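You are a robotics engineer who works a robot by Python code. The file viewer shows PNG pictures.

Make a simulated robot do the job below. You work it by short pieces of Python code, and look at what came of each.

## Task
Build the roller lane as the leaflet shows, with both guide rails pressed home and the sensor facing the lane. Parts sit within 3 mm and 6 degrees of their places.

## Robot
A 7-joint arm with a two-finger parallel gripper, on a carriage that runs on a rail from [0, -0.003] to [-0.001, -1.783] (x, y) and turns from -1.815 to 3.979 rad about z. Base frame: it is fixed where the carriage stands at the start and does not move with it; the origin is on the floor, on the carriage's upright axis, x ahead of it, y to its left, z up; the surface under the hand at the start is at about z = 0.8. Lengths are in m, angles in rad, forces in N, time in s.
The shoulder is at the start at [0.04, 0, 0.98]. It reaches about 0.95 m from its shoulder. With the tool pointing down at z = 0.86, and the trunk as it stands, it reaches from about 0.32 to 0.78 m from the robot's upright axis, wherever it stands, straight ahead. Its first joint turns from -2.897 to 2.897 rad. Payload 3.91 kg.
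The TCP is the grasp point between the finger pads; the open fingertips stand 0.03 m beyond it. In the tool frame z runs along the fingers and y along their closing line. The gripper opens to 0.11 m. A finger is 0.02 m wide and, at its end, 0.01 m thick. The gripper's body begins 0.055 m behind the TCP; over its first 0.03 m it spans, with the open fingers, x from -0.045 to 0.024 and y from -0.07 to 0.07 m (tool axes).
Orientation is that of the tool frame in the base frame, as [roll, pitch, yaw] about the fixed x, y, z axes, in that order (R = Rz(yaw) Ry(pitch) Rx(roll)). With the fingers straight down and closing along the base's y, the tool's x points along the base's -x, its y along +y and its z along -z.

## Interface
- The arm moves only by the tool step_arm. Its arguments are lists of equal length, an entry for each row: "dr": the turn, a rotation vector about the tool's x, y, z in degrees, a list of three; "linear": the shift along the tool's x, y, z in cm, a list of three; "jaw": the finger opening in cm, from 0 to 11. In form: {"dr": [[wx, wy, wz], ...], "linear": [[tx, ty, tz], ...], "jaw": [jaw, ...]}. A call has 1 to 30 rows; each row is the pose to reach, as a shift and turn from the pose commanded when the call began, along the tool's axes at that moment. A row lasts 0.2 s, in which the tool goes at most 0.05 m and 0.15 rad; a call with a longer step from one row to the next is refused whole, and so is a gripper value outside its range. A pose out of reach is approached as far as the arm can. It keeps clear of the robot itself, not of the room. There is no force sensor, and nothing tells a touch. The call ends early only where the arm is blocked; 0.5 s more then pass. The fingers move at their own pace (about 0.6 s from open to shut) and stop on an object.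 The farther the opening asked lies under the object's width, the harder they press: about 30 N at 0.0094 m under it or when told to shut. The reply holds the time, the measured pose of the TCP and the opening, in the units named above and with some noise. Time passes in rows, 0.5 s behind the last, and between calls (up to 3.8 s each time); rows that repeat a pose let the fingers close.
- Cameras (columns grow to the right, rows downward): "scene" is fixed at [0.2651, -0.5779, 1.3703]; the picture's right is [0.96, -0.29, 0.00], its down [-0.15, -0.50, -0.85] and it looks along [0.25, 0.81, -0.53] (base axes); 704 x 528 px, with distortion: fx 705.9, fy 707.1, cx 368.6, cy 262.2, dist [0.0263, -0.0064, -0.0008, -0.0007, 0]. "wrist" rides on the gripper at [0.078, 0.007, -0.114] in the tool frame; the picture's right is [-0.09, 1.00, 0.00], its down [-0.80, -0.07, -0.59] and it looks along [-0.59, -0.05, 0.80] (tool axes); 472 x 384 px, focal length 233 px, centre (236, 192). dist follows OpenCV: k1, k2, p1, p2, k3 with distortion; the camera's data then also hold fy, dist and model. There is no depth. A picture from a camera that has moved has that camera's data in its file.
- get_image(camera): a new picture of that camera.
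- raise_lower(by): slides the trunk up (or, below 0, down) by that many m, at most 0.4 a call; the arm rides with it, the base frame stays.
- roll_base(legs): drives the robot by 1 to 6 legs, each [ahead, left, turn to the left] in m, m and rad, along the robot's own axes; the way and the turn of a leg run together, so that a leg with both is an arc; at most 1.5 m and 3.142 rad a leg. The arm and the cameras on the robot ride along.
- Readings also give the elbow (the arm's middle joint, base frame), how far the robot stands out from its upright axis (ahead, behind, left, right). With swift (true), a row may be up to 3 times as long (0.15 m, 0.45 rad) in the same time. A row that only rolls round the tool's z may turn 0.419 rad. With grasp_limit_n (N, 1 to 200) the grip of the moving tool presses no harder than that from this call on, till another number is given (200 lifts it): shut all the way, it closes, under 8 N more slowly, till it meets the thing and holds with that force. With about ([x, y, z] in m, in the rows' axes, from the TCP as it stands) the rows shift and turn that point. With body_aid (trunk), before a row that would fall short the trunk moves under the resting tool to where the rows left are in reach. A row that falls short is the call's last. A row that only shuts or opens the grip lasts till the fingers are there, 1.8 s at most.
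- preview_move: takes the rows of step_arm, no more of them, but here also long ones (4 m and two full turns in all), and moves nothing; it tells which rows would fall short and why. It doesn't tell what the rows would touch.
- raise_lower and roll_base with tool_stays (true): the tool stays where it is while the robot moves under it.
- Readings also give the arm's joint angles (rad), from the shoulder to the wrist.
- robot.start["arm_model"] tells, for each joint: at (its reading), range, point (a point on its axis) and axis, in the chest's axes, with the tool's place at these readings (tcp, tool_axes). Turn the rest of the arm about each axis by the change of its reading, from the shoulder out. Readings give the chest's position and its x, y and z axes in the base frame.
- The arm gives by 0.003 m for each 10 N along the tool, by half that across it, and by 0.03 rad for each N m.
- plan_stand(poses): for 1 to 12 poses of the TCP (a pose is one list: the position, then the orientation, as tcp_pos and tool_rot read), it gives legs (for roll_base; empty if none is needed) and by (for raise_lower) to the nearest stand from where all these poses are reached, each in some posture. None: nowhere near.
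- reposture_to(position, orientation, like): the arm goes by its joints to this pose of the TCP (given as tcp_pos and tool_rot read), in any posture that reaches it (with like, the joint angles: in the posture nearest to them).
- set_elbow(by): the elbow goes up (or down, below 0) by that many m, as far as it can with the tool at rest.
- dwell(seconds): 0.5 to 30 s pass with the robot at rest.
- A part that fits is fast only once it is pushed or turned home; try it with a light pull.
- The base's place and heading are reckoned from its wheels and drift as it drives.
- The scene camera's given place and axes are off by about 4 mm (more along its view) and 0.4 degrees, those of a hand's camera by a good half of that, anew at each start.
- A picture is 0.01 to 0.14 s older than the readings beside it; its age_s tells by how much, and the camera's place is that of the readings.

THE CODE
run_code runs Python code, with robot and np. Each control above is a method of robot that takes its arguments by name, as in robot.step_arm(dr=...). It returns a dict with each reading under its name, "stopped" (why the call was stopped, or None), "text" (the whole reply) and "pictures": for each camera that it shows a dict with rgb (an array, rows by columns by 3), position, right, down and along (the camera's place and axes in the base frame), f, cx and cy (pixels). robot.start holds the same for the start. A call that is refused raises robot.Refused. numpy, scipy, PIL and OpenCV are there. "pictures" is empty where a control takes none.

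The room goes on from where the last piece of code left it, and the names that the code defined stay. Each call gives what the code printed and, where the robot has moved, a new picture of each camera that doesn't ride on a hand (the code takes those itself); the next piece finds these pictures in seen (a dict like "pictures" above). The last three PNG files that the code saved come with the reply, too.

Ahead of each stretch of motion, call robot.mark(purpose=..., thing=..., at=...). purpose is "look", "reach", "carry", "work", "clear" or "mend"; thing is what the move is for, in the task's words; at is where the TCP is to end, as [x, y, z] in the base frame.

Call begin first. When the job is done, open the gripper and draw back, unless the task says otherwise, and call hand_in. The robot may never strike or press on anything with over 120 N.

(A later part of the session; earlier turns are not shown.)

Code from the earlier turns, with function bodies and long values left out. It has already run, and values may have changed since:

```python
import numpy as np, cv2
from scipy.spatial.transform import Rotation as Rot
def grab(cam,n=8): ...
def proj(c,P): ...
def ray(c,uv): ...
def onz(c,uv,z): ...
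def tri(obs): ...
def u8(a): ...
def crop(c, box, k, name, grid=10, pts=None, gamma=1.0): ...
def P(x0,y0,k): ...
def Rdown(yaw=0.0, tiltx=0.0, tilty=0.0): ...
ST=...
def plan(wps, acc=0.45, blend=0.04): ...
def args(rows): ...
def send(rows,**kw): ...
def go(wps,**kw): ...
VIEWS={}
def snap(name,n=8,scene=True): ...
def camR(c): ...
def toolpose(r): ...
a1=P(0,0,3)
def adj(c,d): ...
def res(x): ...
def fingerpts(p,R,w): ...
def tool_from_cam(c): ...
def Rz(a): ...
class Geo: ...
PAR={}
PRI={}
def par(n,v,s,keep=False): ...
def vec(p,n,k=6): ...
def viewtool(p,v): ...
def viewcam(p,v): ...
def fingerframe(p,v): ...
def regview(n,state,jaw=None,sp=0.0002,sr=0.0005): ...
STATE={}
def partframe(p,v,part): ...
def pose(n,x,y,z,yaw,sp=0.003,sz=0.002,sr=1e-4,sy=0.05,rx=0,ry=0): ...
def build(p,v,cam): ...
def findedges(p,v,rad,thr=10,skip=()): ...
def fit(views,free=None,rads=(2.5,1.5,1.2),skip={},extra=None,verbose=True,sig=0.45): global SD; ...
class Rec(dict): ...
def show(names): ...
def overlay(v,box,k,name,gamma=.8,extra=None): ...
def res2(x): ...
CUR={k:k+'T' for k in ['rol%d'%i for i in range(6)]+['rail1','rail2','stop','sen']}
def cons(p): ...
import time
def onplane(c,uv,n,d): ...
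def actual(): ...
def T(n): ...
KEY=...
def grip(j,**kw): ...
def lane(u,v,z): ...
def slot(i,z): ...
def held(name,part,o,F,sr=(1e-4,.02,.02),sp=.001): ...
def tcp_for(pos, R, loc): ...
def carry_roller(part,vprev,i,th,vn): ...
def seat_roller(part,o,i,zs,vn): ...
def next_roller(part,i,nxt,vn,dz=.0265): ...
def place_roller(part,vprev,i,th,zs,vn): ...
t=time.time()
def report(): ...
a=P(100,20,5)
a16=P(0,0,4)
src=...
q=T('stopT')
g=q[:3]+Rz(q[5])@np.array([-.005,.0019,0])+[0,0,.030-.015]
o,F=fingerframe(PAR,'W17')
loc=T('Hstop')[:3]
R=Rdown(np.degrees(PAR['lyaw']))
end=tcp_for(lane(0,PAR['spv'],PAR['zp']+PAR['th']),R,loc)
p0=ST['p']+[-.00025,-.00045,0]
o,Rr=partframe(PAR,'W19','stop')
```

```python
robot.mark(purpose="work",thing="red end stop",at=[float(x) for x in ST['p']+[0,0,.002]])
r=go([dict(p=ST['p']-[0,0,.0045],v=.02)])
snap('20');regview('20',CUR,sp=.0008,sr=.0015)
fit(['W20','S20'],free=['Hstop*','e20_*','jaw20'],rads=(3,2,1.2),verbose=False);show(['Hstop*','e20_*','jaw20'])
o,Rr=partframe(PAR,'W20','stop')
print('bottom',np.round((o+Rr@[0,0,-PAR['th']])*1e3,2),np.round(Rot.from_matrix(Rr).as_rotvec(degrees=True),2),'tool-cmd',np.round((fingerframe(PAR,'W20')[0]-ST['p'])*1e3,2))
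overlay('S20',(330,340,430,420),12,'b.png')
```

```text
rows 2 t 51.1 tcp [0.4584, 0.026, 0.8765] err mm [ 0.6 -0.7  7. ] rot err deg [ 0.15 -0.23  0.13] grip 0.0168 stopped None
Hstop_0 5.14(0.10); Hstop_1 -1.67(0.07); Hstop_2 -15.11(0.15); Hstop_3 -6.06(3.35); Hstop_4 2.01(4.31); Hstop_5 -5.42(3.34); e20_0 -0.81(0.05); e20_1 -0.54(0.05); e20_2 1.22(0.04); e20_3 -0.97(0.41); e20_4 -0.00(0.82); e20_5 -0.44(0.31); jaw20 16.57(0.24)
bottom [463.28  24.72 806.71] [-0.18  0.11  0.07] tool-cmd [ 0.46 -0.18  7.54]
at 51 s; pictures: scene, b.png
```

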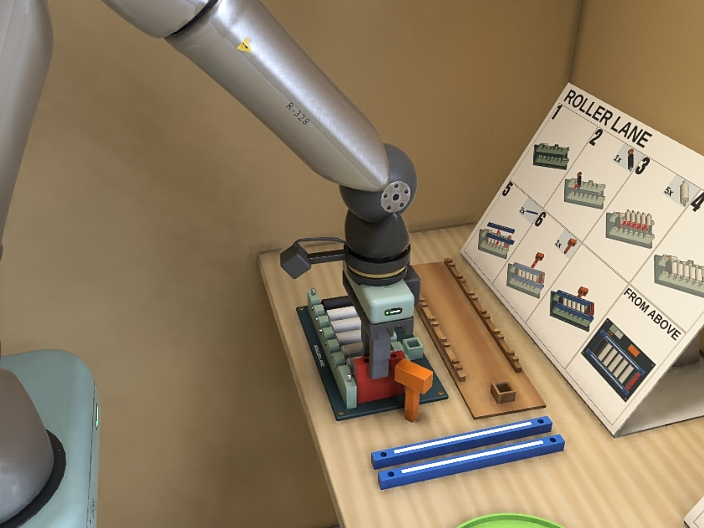

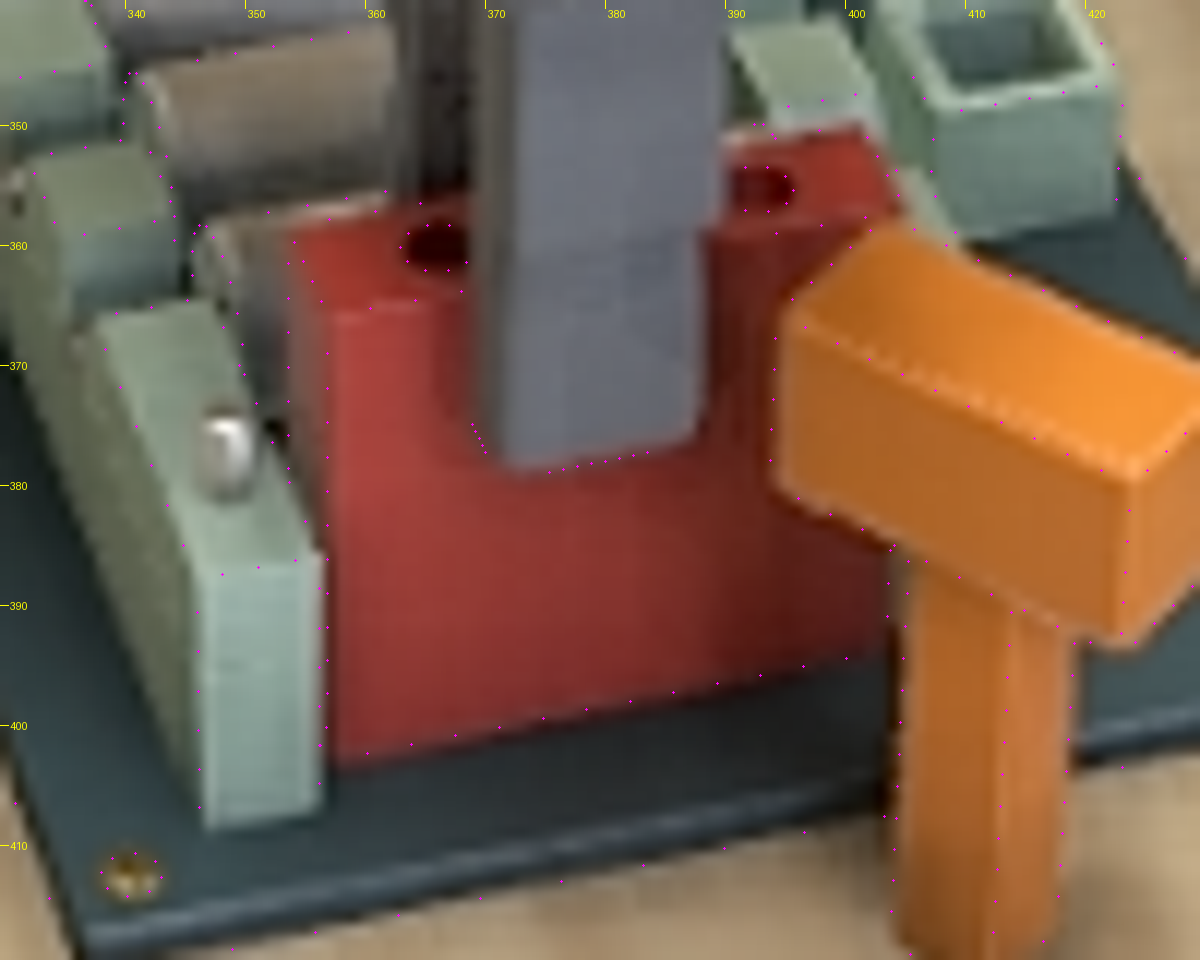

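```python
o,Rr=partframe(PAR,'W20','stop');pose('stopL',*o,PAR['lyaw'],sp=.0005,sz=.0005,sr=.003,sy=.01);CUR['stop']='stopL'
src=open('fit.py').read().replace("            for g in(-1,1): G.circ([g*p['pinv'],0,0],2,p['ahr'],10)","            for g in(-1,1): G.circ([g*p['pinv'],0,0],2,p['ahr'],10)\n            G.rect(-p['asl'],p['asl'],-p['asw'],p['asw'],p['asz'],30,4)");open('fit.py','w').write(src);exec(src)
cw=viewcam(PAR,'W1');q=T('rail1T');print(Rz(q[5]).T@(onz(cw,a1(301,272),q[2])-q[:3]))
par('asl',.0785,.002);par('asw',.0024,.0007);par('asz',.0002,.0003)
fit(['W0','W1','W2','W18','W19','S0'],free=['as*','rail1T*','rail2T*','al','aw','ahr'],extra=cons,rads=(1.5,1.0),verbose=False);show(['as*','rail1T*','rail2T*','al','aw','ah'])
q=T('rail1T');g=q[:3]+[0,0,.030-.0092]
p0=ST['p'].copy()
robot.mark(purpose="clear",thing="red end stop",at=[float(p0[0]),float(p0[1]),.92])
send([(p0+[0,0,.005],ST['R'],.6),(p0+[0,0,.0075],ST['R'],.6),(p0+[0,0,.0075],ST['R'],2.4)])
robot.mark(purpose="reach",thing="first blue guide rail",at=[float(x) for x in g])
r=go([dict(p=[p0[0],p0[1],.928],v=.13,blend=.018),dict(p=[g[0],g[1],.925],R=Rdown(np.degrees(q[5])),jaw=1.85,blend=.02),dict(p=g+[0,0,.022],v=.15,blend=0),dict(p=g,v=.06)])
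snap('21');regview('21',CUR,sp=.0008,sr=.0015)
fit(['W21','S21'],free=['stopL*','e21_*','jaw21'],rads=(2,1.2));show(['stopL*','e21_*','jaw21'])
o,F=fingerframe(PAR,'W21');print('tool-cmd',np.round((o-ST['p'])*1e3,2),np.round((Rot.from_matrix(F)*ST['R'].inv()).as_rotvec(degrees=True),2))
overlay('W21',(100,0,400,230),5,'a.png');overlay('S21',(310,300,580,500),5,'b.png')
```

```text
[-0.07971538 -0.00023357  0.        ]
al 103.55(0.05); aw 5.95(0.02); ah 13.28(0.00); rail1T_0 529.54(0.05); rail1T_1 -73.25(0.03); rail1T_2 814.17(0.04); rail1T_3 0.00(0.10); rail1T_4 0.00(0.10); rail1T_5 -10.39(0.41); rail2T_0 528.47(0.05); rail2T_1 -101.52(0.03); rail2T_2 814.15(0.04); rail2T_3 0.00(0.10); rail2T_4 -0.01(0.10); rail2T_5 -18.55(0.45); asl 79.92(0.07); asw 2.20(0.03); asz 0.40(0.05)
rows 3 t 52.0 tcp [0.458, 0.0276, 0.8776] err mm [0.2 0.9 0.6] rot err deg [ 0.15 -0.23  0.13] grip 0.0241 stopped None
rows 11 t 54.6 tcp [0.53, -0.0731, 0.835] err mm [0.5 0.2 0. ] rot err deg [-0.09 -0.23  0.05] grip 0.0189 stopped None
W21 308 / 331 mad 0.31 {'finger': (31, 0.29), 'plate': (9, 0.14), 'rail1': (102, 0.29), 'rail2': (73, 0.29), 'sen': (78, 0.36), 'socket': (3, 0.17), 'stop': (9, 0.33), 'wall': (3, 0.05)}
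S21 911 / 981 mad 0.12 {'plate': (42, 0.09), 'rail1': (128, 0.1), 'rail2': (195, 0.1), 'rol0': (21, 0.1), 'rol1': (31, 0.17), 'rol2': (23, 0.15), 'rol3': (22, 0.14), 'rol4': (27, 0.14), 'rol5': (30, 0.18), 'screw': (24, 0.25), 'sen': (96, 0.22), 'socket': (24, 0.2), 'stop': (78, 0.13), 'wall': (170, 0.11)}
stopL_0 463.04(0.14); stopL_1 24.68(0.30); stopL_2 861.92(0.29); stopL_3 -1.07(2.49); stopL_4 0.26(2.70); stopL_5 0.05(5.65); e21_0 -0.43(0.06); e21_1 0.91(0.04); e21_2 0.49(0.08); e21_3 0.65(1.09); e21_4 -0.01(1.01); e21_5 0.01(0.65); jaw21 18.70(0.17)
tool-cmd [ 0.08  0.61 -0.28] [ 0.04 -0.06  0.17]
at 55 s; pictures: scene, a.png, b.png
```

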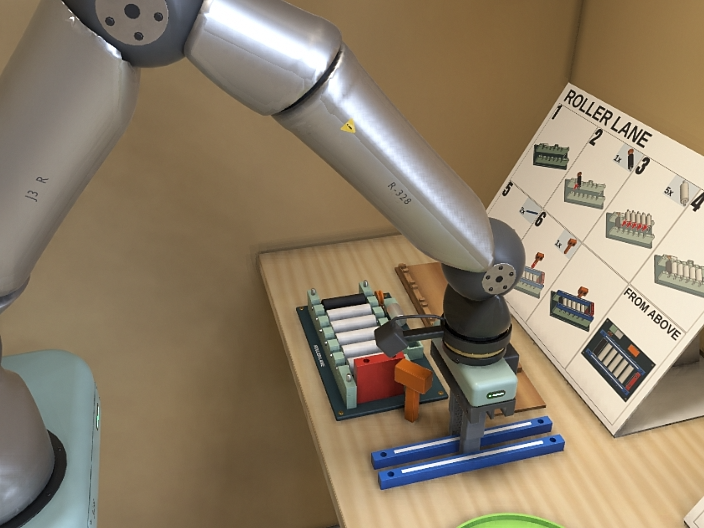

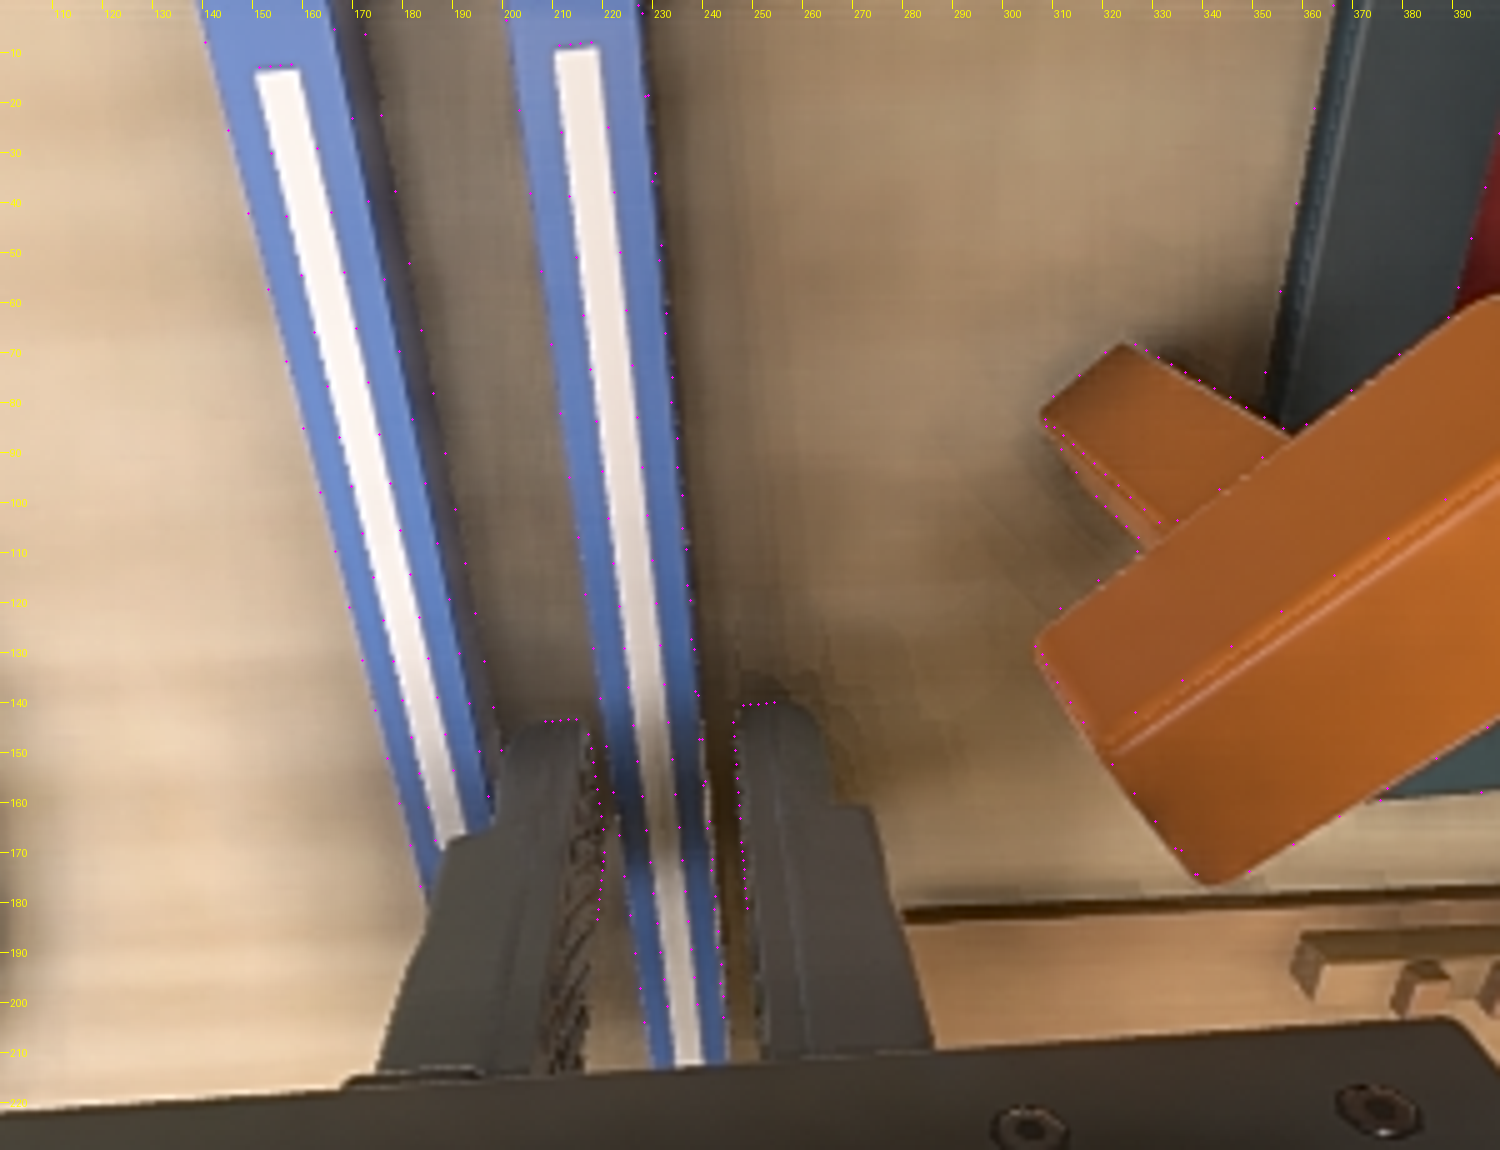

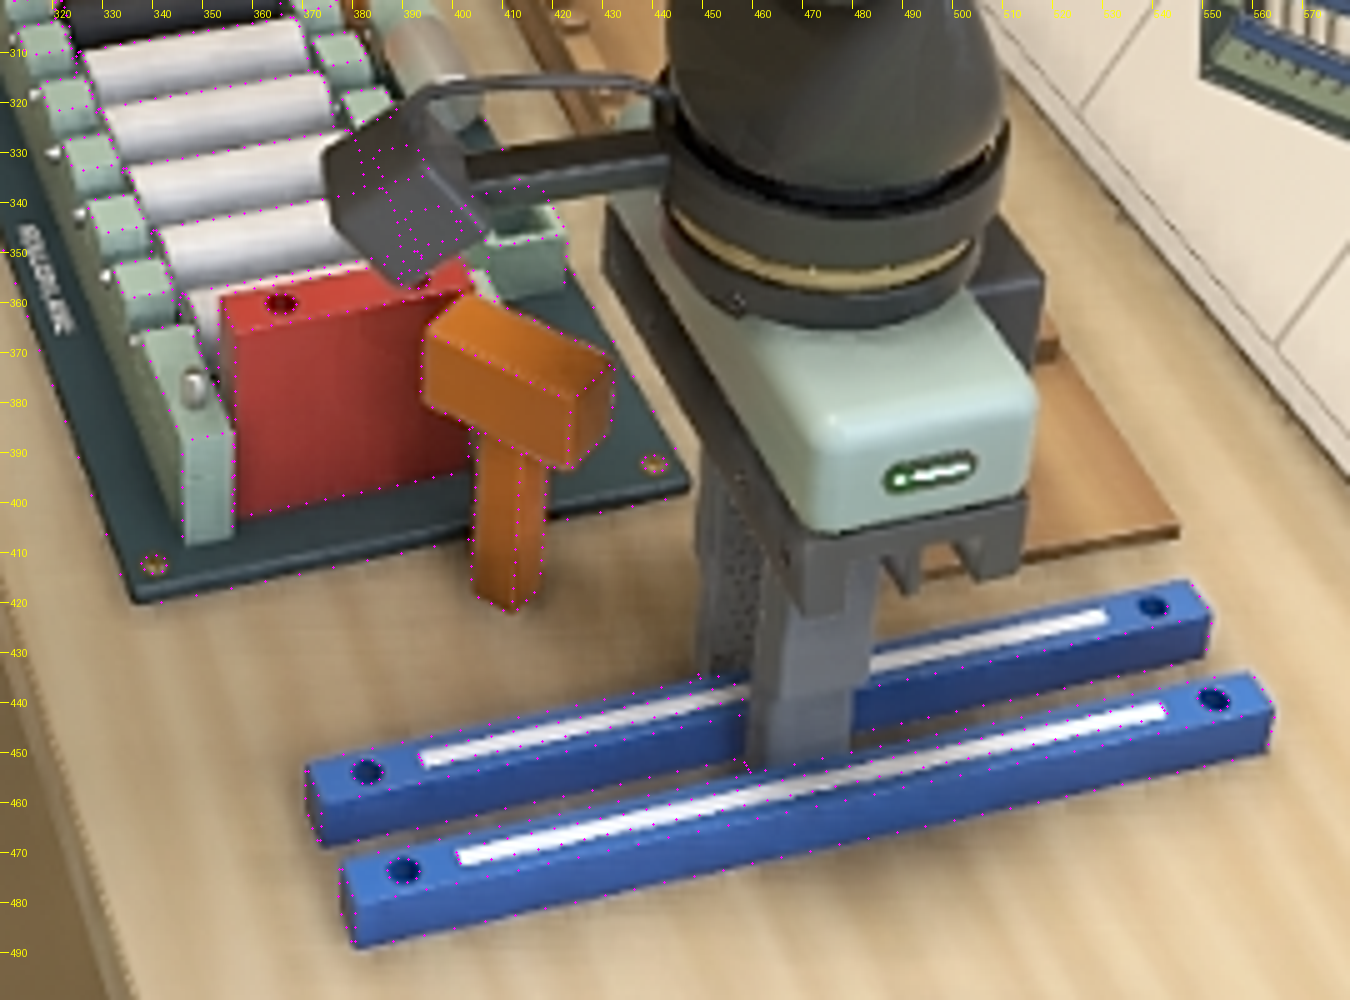

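```python
def railerr(part,v,side):
    o,Rr=partframe(PAR,v,part);hs=sorted([o+Rr@[s_*PAR['pinv'],0,-PAR['ah']] for s_ in(-1,1)],key=lambda a:a[1]);E=[]
    for h,s_ in zip(hs,(-1,1)):
        pin=lane(side*PAR['wc'],s_*PAR['pinv'],PAR['zw']);E.append(h-pin);print('hole-pin mm',np.round((h-pin)*1e3,2))
    print('rail rot',np.round(Rot.from_matrix(Rr@Rz(np.pi/2)).as_rotvec(degrees=True),2),'tool-cmd',np.round((fingerframe(PAR,v)[0]-ST['p'])*1e3,2))
    return np.array(E)
def carry_rail(part,vprev,side,vn):
    o,F=fingerframe(PAR,'W'+vprev);held('H'+part,part,o,Rot.from_matrix(F),sr=(.005,.01,.01),sp=.0005)
    for k in ('_1','_5'): PAR['H'+part+k]=0;PRI['H'+part+k]=(0,PRI['H'+part+k][1])
    loc=T('H'+part)[:3];R=Rdown(-90+np.degrees(PAR['lyaw']));p0=ST['p'].copy()
    end=tcp_for(lane(side*PAR['wc'],0,PAR['zw']+PAR['ah']),R,loc)
    wps=[dict(p=[p0[0],p0[1],.930],v=.15,blend=.018),dict(p=[end[0]+side*.001,end[1],.930],R=R,blend=.012),dict(p=end+[side*.0005,0,.0145],v=.07)]
    pv=robot.preview_move(**args(plan(wps)));assert 'every row is in reach' in pv['text'],pv['text']
    robot.mark(purpose="carry",thing="blue guide rail",at=[float(x) for x in end])
    grip(0.1);r=go(wps);print(r['joint angles'])
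    snap(vn,n=12);regview(vn,CUR,sp=.0008,sr=.0015)
    fit(['W'+vn,'S'+vn],free=['H'+part+'*','e'+vn+'_*','jaw'+vn],rads=(3,2,1.2));show(['H'+part+'*','e'+vn+'_*'])
    overlay('W'+vn,(60,0,400,230),4,'a.png');overlay('S'+vn,(300,240,460,420),8,'b.png')
    return railerr(part,'W'+vn,side)
E=carry_rail('rail1','21',1,'22')
```

```text
Hrail1 [ -0.1  -0.6 -20.5   0.    0.   -2.9]
rows 1 t 55.2 tcp [0.53, -0.0731, 0.835] err mm [0.5 0.2 0. ] rot err deg [-0.09 -0.23  0.05] grip 0.0107 stopped None
rows 20 t 59.7 tcp [0.5016, 0.1174, 0.8872] err mm [1.  1.8 0.6] rot err deg [ 0.   -0.26  0.18] grip 0.0107 stopped None
[-0.229, 0.417, 0.023, 1.916, -0.014, 0.806, 1.831]
W22 356 / 383 mad 0.25 {'finger': (16, 0.34), 'plate': (14, 0.19), 'rail1': (90, 0.25), 'rol0': (10, 0.54), 'rol1': (24, 0.2), 'rol2': (21, 0.43), 'rol3': (27, 0.36), 'rol4': (35, 0.36), 'rol5': (30, 0.23), 'socket': (14, 0.21), 'wall': (75, 0.17)}
S22 887 / 912 mad 0.11 {'finger': (17, 0.47), 'plate': (41, 0.08), 'rail1': (100, 0.11), 'rail2': (196, 0.07), 'rol0': (25, 0.1), 'rol1': (30, 0.23), 'rol2': (32, 0.13), 'rol3': (27, 0.13), 'rol4': (27, 0.14), 'rol5': (30, 0.15), 'screw': (24, 0.19), 'sen': (99, 0.16), 'socket': (15, 0.15), 'stop': (86, 0.12), 'wall': (138, 0.12)}
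Hrail1_0 0.38(0.08); Hrail1_1 0.16(0.04); Hrail1_2 -20.90(0.26); Hrail1_3 -3.44(4.24); Hrail1_4 -1.67(3.47); Hrail1_5 0.26(0.89); e22_0 -1.90(0.10); e22_1 -0.62(0.09); e22_2 0.29(0.12); e22_3 0.68(1.27); e22_4 0.89(1.22); e22_5 -0.68(0.79)
hole-pin mm [ 0.27  0.05 14.47]
hole-pin mm [ 0.    0.05 14.84]
rail rot [0.11 0.09 0.03] tool-cmd [-0.54  0.42  0.54]
at 60 s; pictures: scene, a.png, b.png
```

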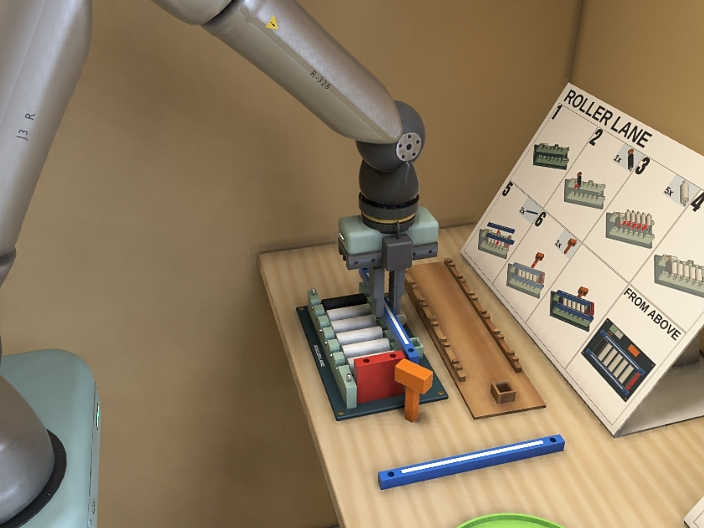

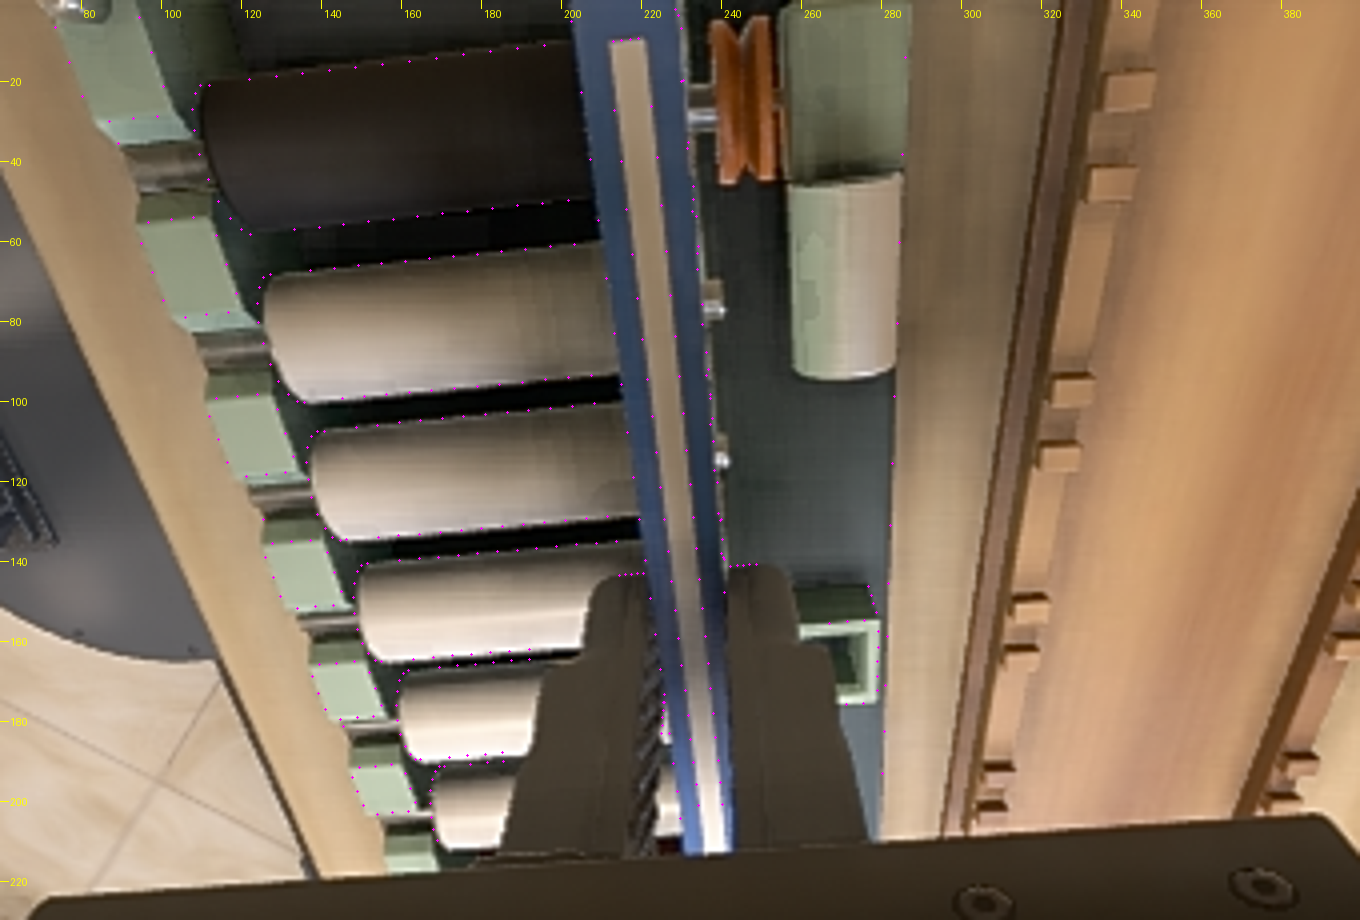

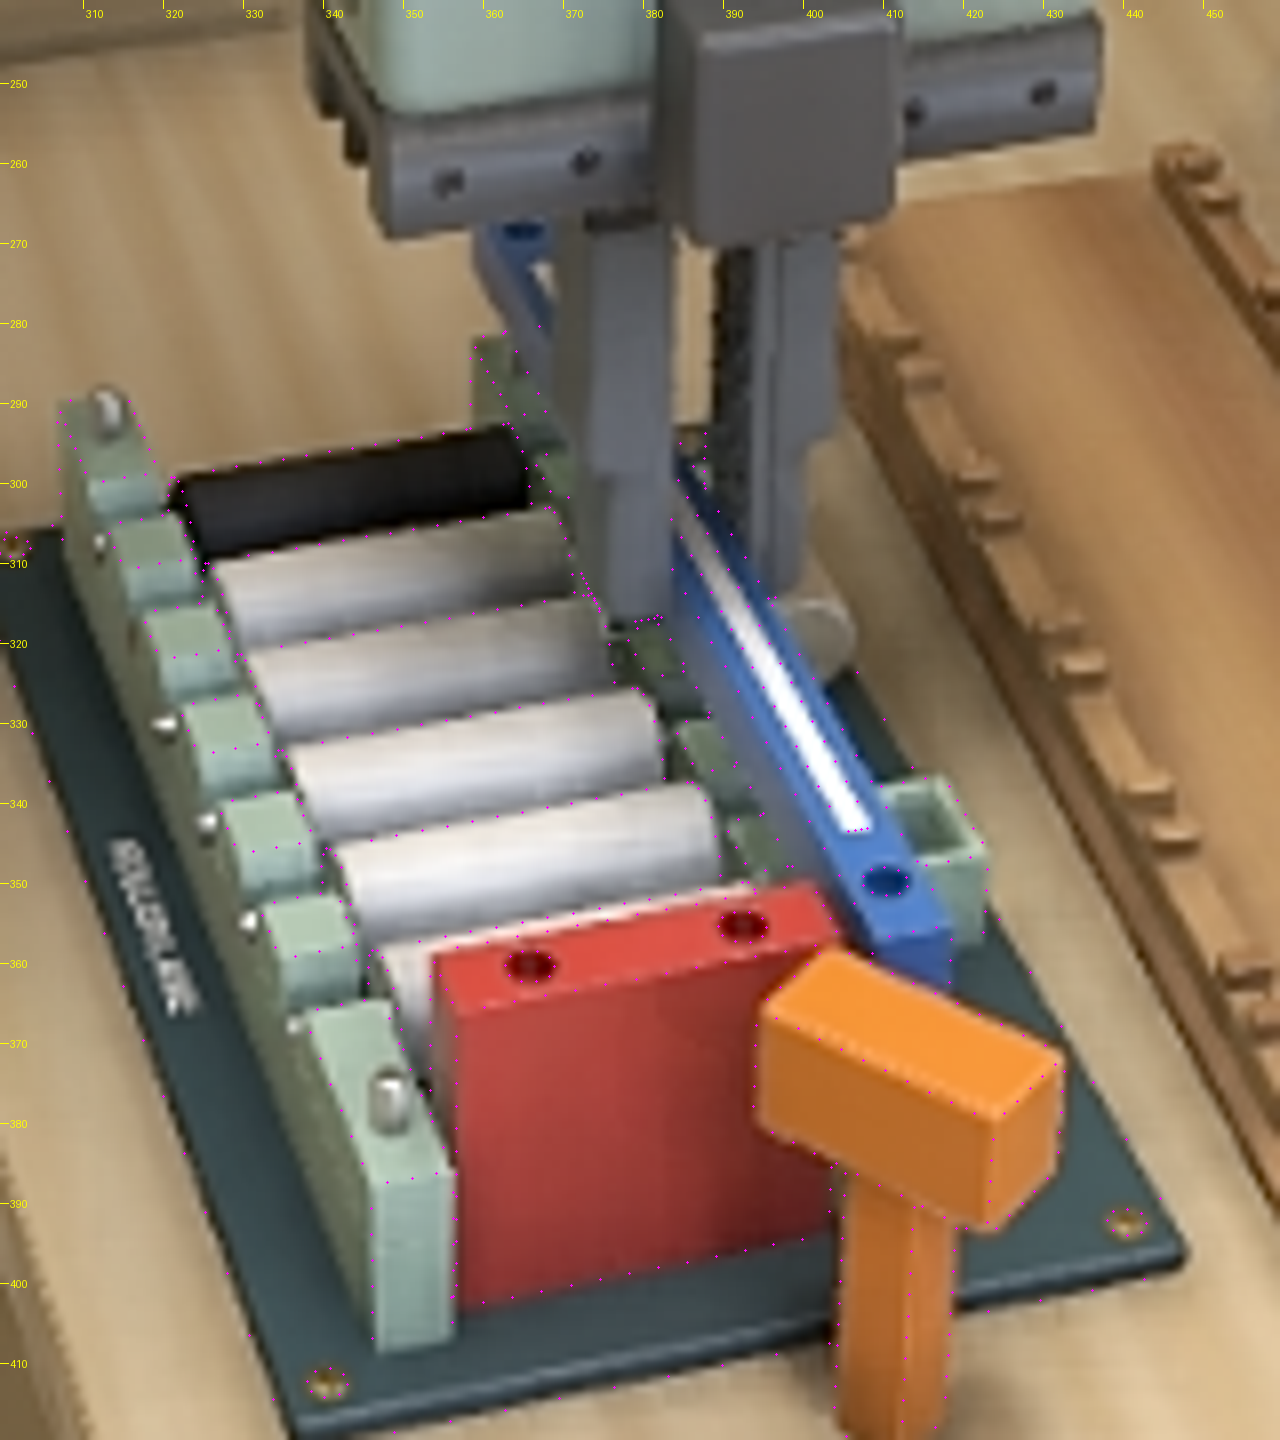

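```python
p0=ST['p']-np.r_[E.mean(0)[:2],0]
r=go([dict(p=p0-[0,0,E.mean(0)[2]+.002],v=.025)])
def railcheck(part,side,vn):
    snap(vn,n=12);regview(vn,CUR,sp=.0008,sr=.0015)
    fit(['W'+vn,'S'+vn],free=['H'+part+'*','e'+vn+'_*','jaw'+vn],rads=(3,2,1.2),verbose=False);show(['H'+part+'*','e'+vn+'_*'])
    overlay('W'+vn,(60,0,400,230),4,'a.png');overlay('S'+vn,(300,240,460,420),8,'b.png')
    return railerr(part,'W'+vn,side)
E=railcheck('rail1',1,'23')
```

```text
rows 4 t 60.9 tcp [0.5011, 0.1155, 0.8714] err mm [ 0.7 -0.1  1.4] rot err deg [-0.11 -0.15  0.18] grip 0.0107 stopped None
Hrail1_0 0.37(0.08); Hrail1_1 0.10(0.04); Hrail1_2 -20.85(0.25); Hrail1_3 -2.43(4.51); Hrail1_4 -4.97(3.71); Hrail1_5 -1.17(0.96); e23_0 -0.84(0.07); e23_1 0.62(0.08); e23_2 0.70(0.11); e23_3 0.56(1.26); e23_4 1.42(1.17); e23_5 -0.58(0.70)
hole-pin mm [ 0.13 -0.22  0.79]
hole-pin mm [ 0.19 -0.23  0.17]
rail rot [-0.19  0.23 -0.07] tool-cmd [-0.22  0.3   2.97]
at 61 s; pictures: scene, a.png, b.png
```

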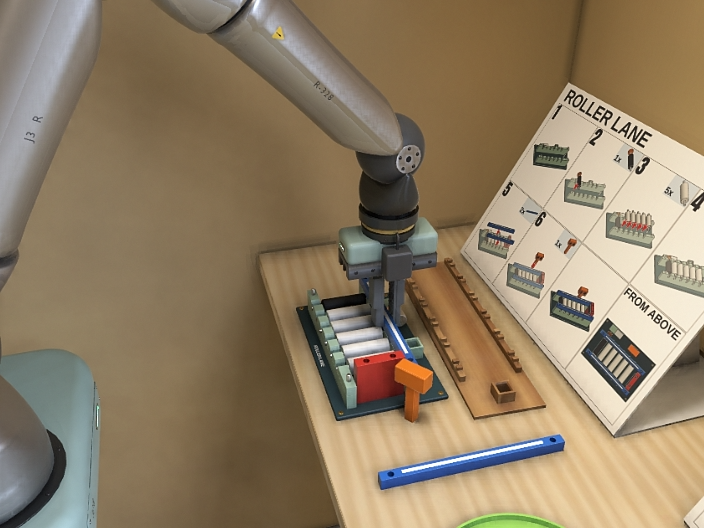

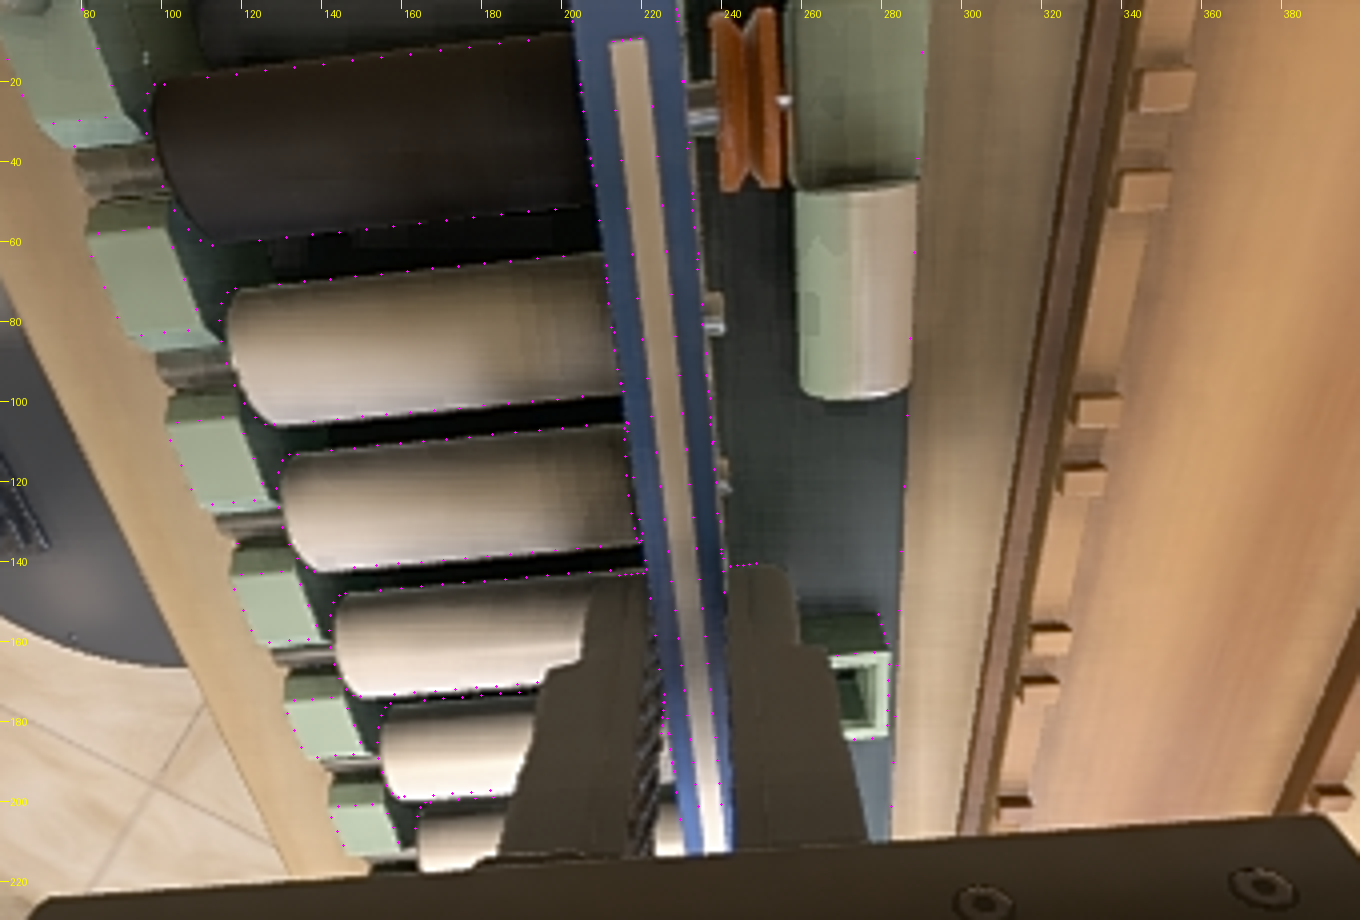

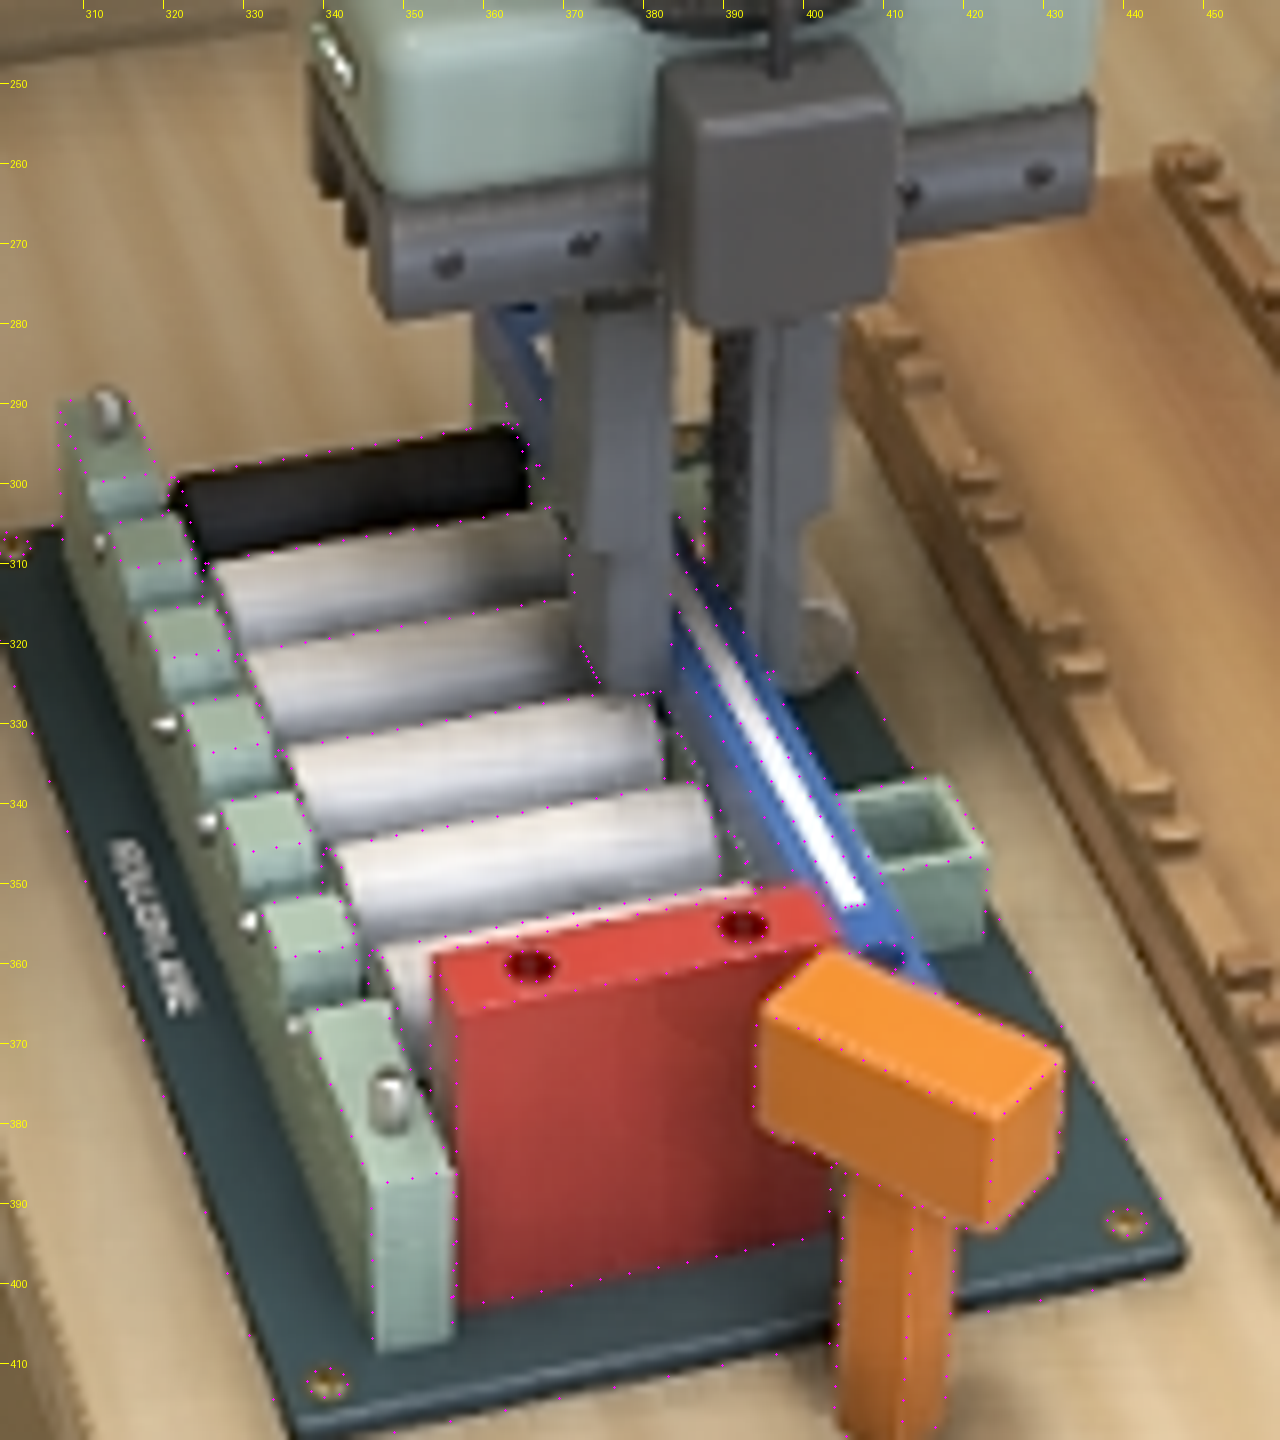

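```python
robot.mark(purpose="work",thing="blue guide rail",at=[float(x) for x in ST['p']+[0,0,.002]])
pA=ST['p'].copy()
r=send([(pA-[0,0,d],ST['R'],ST['jaw']) for d in (.003,.006,.0075)])
E=railcheck('rail1',1,'24')
zn=fingerframe(PAR,'W24')[0][2]
```

```text
rows 3 t 61.7 tcp [0.501, 0.1155, 0.8713] err mm [ 0.6 -0.1  8.8] rot err deg [-0.11 -0.26  0.18] grip 0.0107 stopped None
Hrail1_0 0.29(0.09); Hrail1_1 0.00(0.05); Hrail1_2 -21.11(0.27); Hrail1_3 0.82(4.58); Hrail1_4 -15.14(3.82); Hrail1_5 -3.08(1.00); e24_0 -1.71(0.08); e24_1 -0.51(0.08); e24_2 -1.04(0.14); e24_3 -1.72(1.36); e24_4 0.38(1.31); e24_5 -3.29(0.82)
hole-pin mm [ 0.5  -0.67  0.59]
hole-pin mm [ 1.28 -0.69 -2.28]
rail rot [-0.9  -0.27 -0.3 ] tool-cmd [ 0.38 -0.02  9.39]
at 62 s; pictures: scene, a.png, b.png
```

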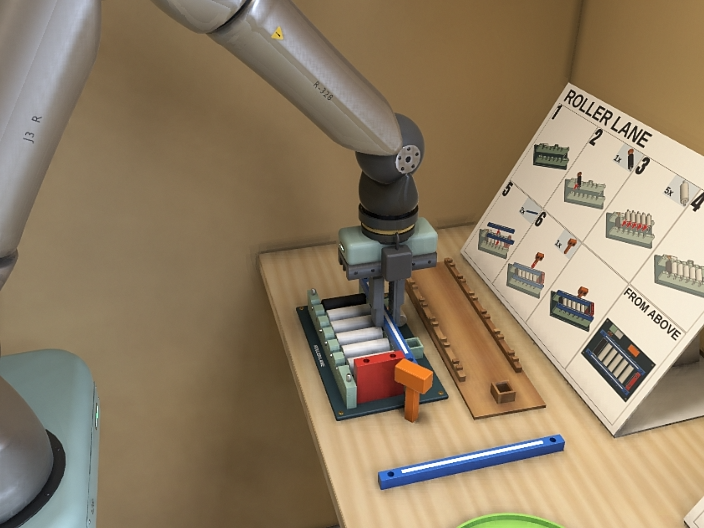

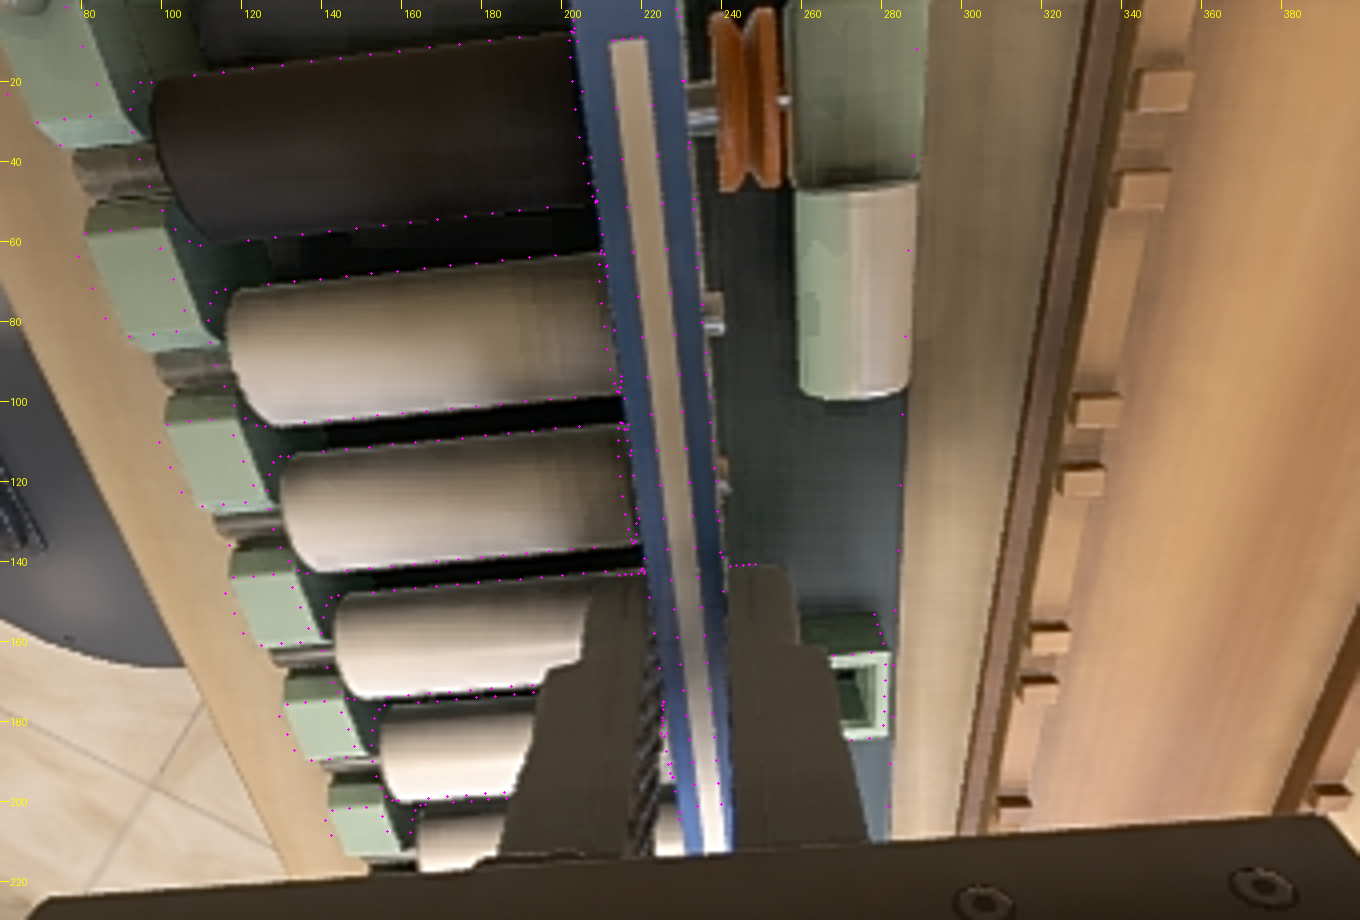

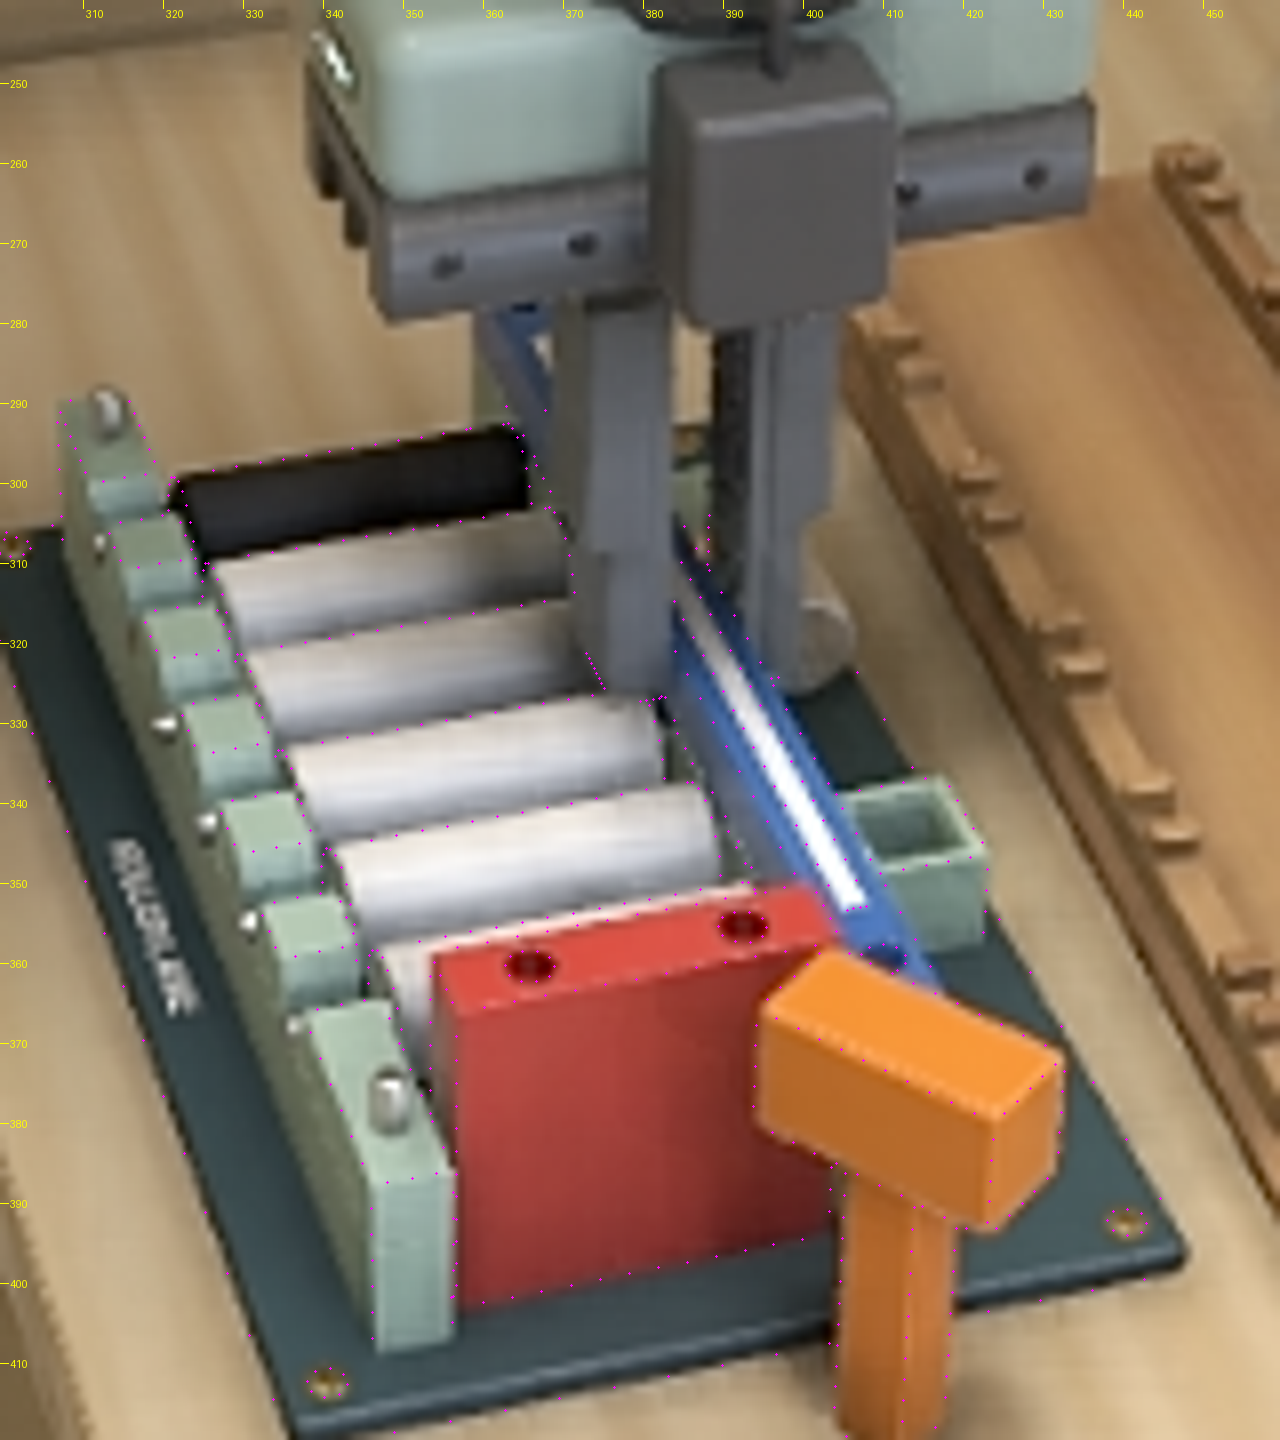

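```python
r=send([(pA+[0,0,d],ST['R'],ST['jaw']) for d in (-.002,.0025,.0044)])
def seedview(vn,ref):
    # start the view's pose from that of an earlier view
    o,F=viewtool(PAR,'W'+ref);tp,tR=tool_from_cam(VIEWS['W'+vn]);e=np.r_[o-tp,Rot.from_matrix(F@tR.T).as_rotvec()]
    for i in range(6): PAR['e%s_%d'%(vn,i)]=float(e[i])
for i,x in enumerate((.00037,.0001,-.02085,-.002,-.003,-.0005)): PAR['Hrail1_%d'%i]=x
snap('25',n=12);regview('25',CUR,sp=.0012,sr=.002)
for vn in ('24','25'):
    seedview(vn,'23');fit(['W'+vn,'S'+vn],free=['e'+vn+'_*'],rads=(2,1.2),verbose=False)
for vn in ('23','24','25'): print(vn,np.round(fingerframe(PAR,'W'+vn)[0]*1e3,2),VIEWS['W'+vn]['read']['tcp_pos'])
def shift(a,b,box):
    x0,y0,x1,y1=box;A=np.float32(VIEWS[a]['rgb'].mean(-1)[y0:y1,x0:x1]);B=np.float32(VIEWS[b]['rgb'].mean(-1)[y0:y1,x0:x1])
    W=np.eye(2,3,dtype=np.float32);cc,W=cv2.findTransformECC(A,B,W,cv2.MOTION_TRANSLATION,(3,100,1e-6),None,1);return np.round(W[:,2],2)
for vn in ('24','25'): print(vn,'scene px: hand',shift('S23','S'+vn,(350,255,430,278)),'rail',shift('S23','S'+vn,(398,340,411,356)))
overlay('W25',(60,0,400,230),4,'a.png')
```

```text
rows 3 t 62.5 tcp [0.501, 0.1155, 0.8713] err mm [ 0.6 -0.1 -3.1] rot err deg [-0.11 -0.26  0.18] grip 0.0107 stopped None
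23 [500.21 115.86 872.93] [0.5011, 0.1155, 0.8714]
24 [500.06 115.9  873.  ] [0.501, 0.1155, 0.8713]
25 [500.12 115.89 872.98] [0.501, 0.1155, 0.8713]
24 scene px: hand [-0.25  0.09] rail [0.01 0.03]
25 scene px: hand [-0.24  0.08] rail [ 0.01 -0.02]
at 63 s; pictures: scene, a.png
```

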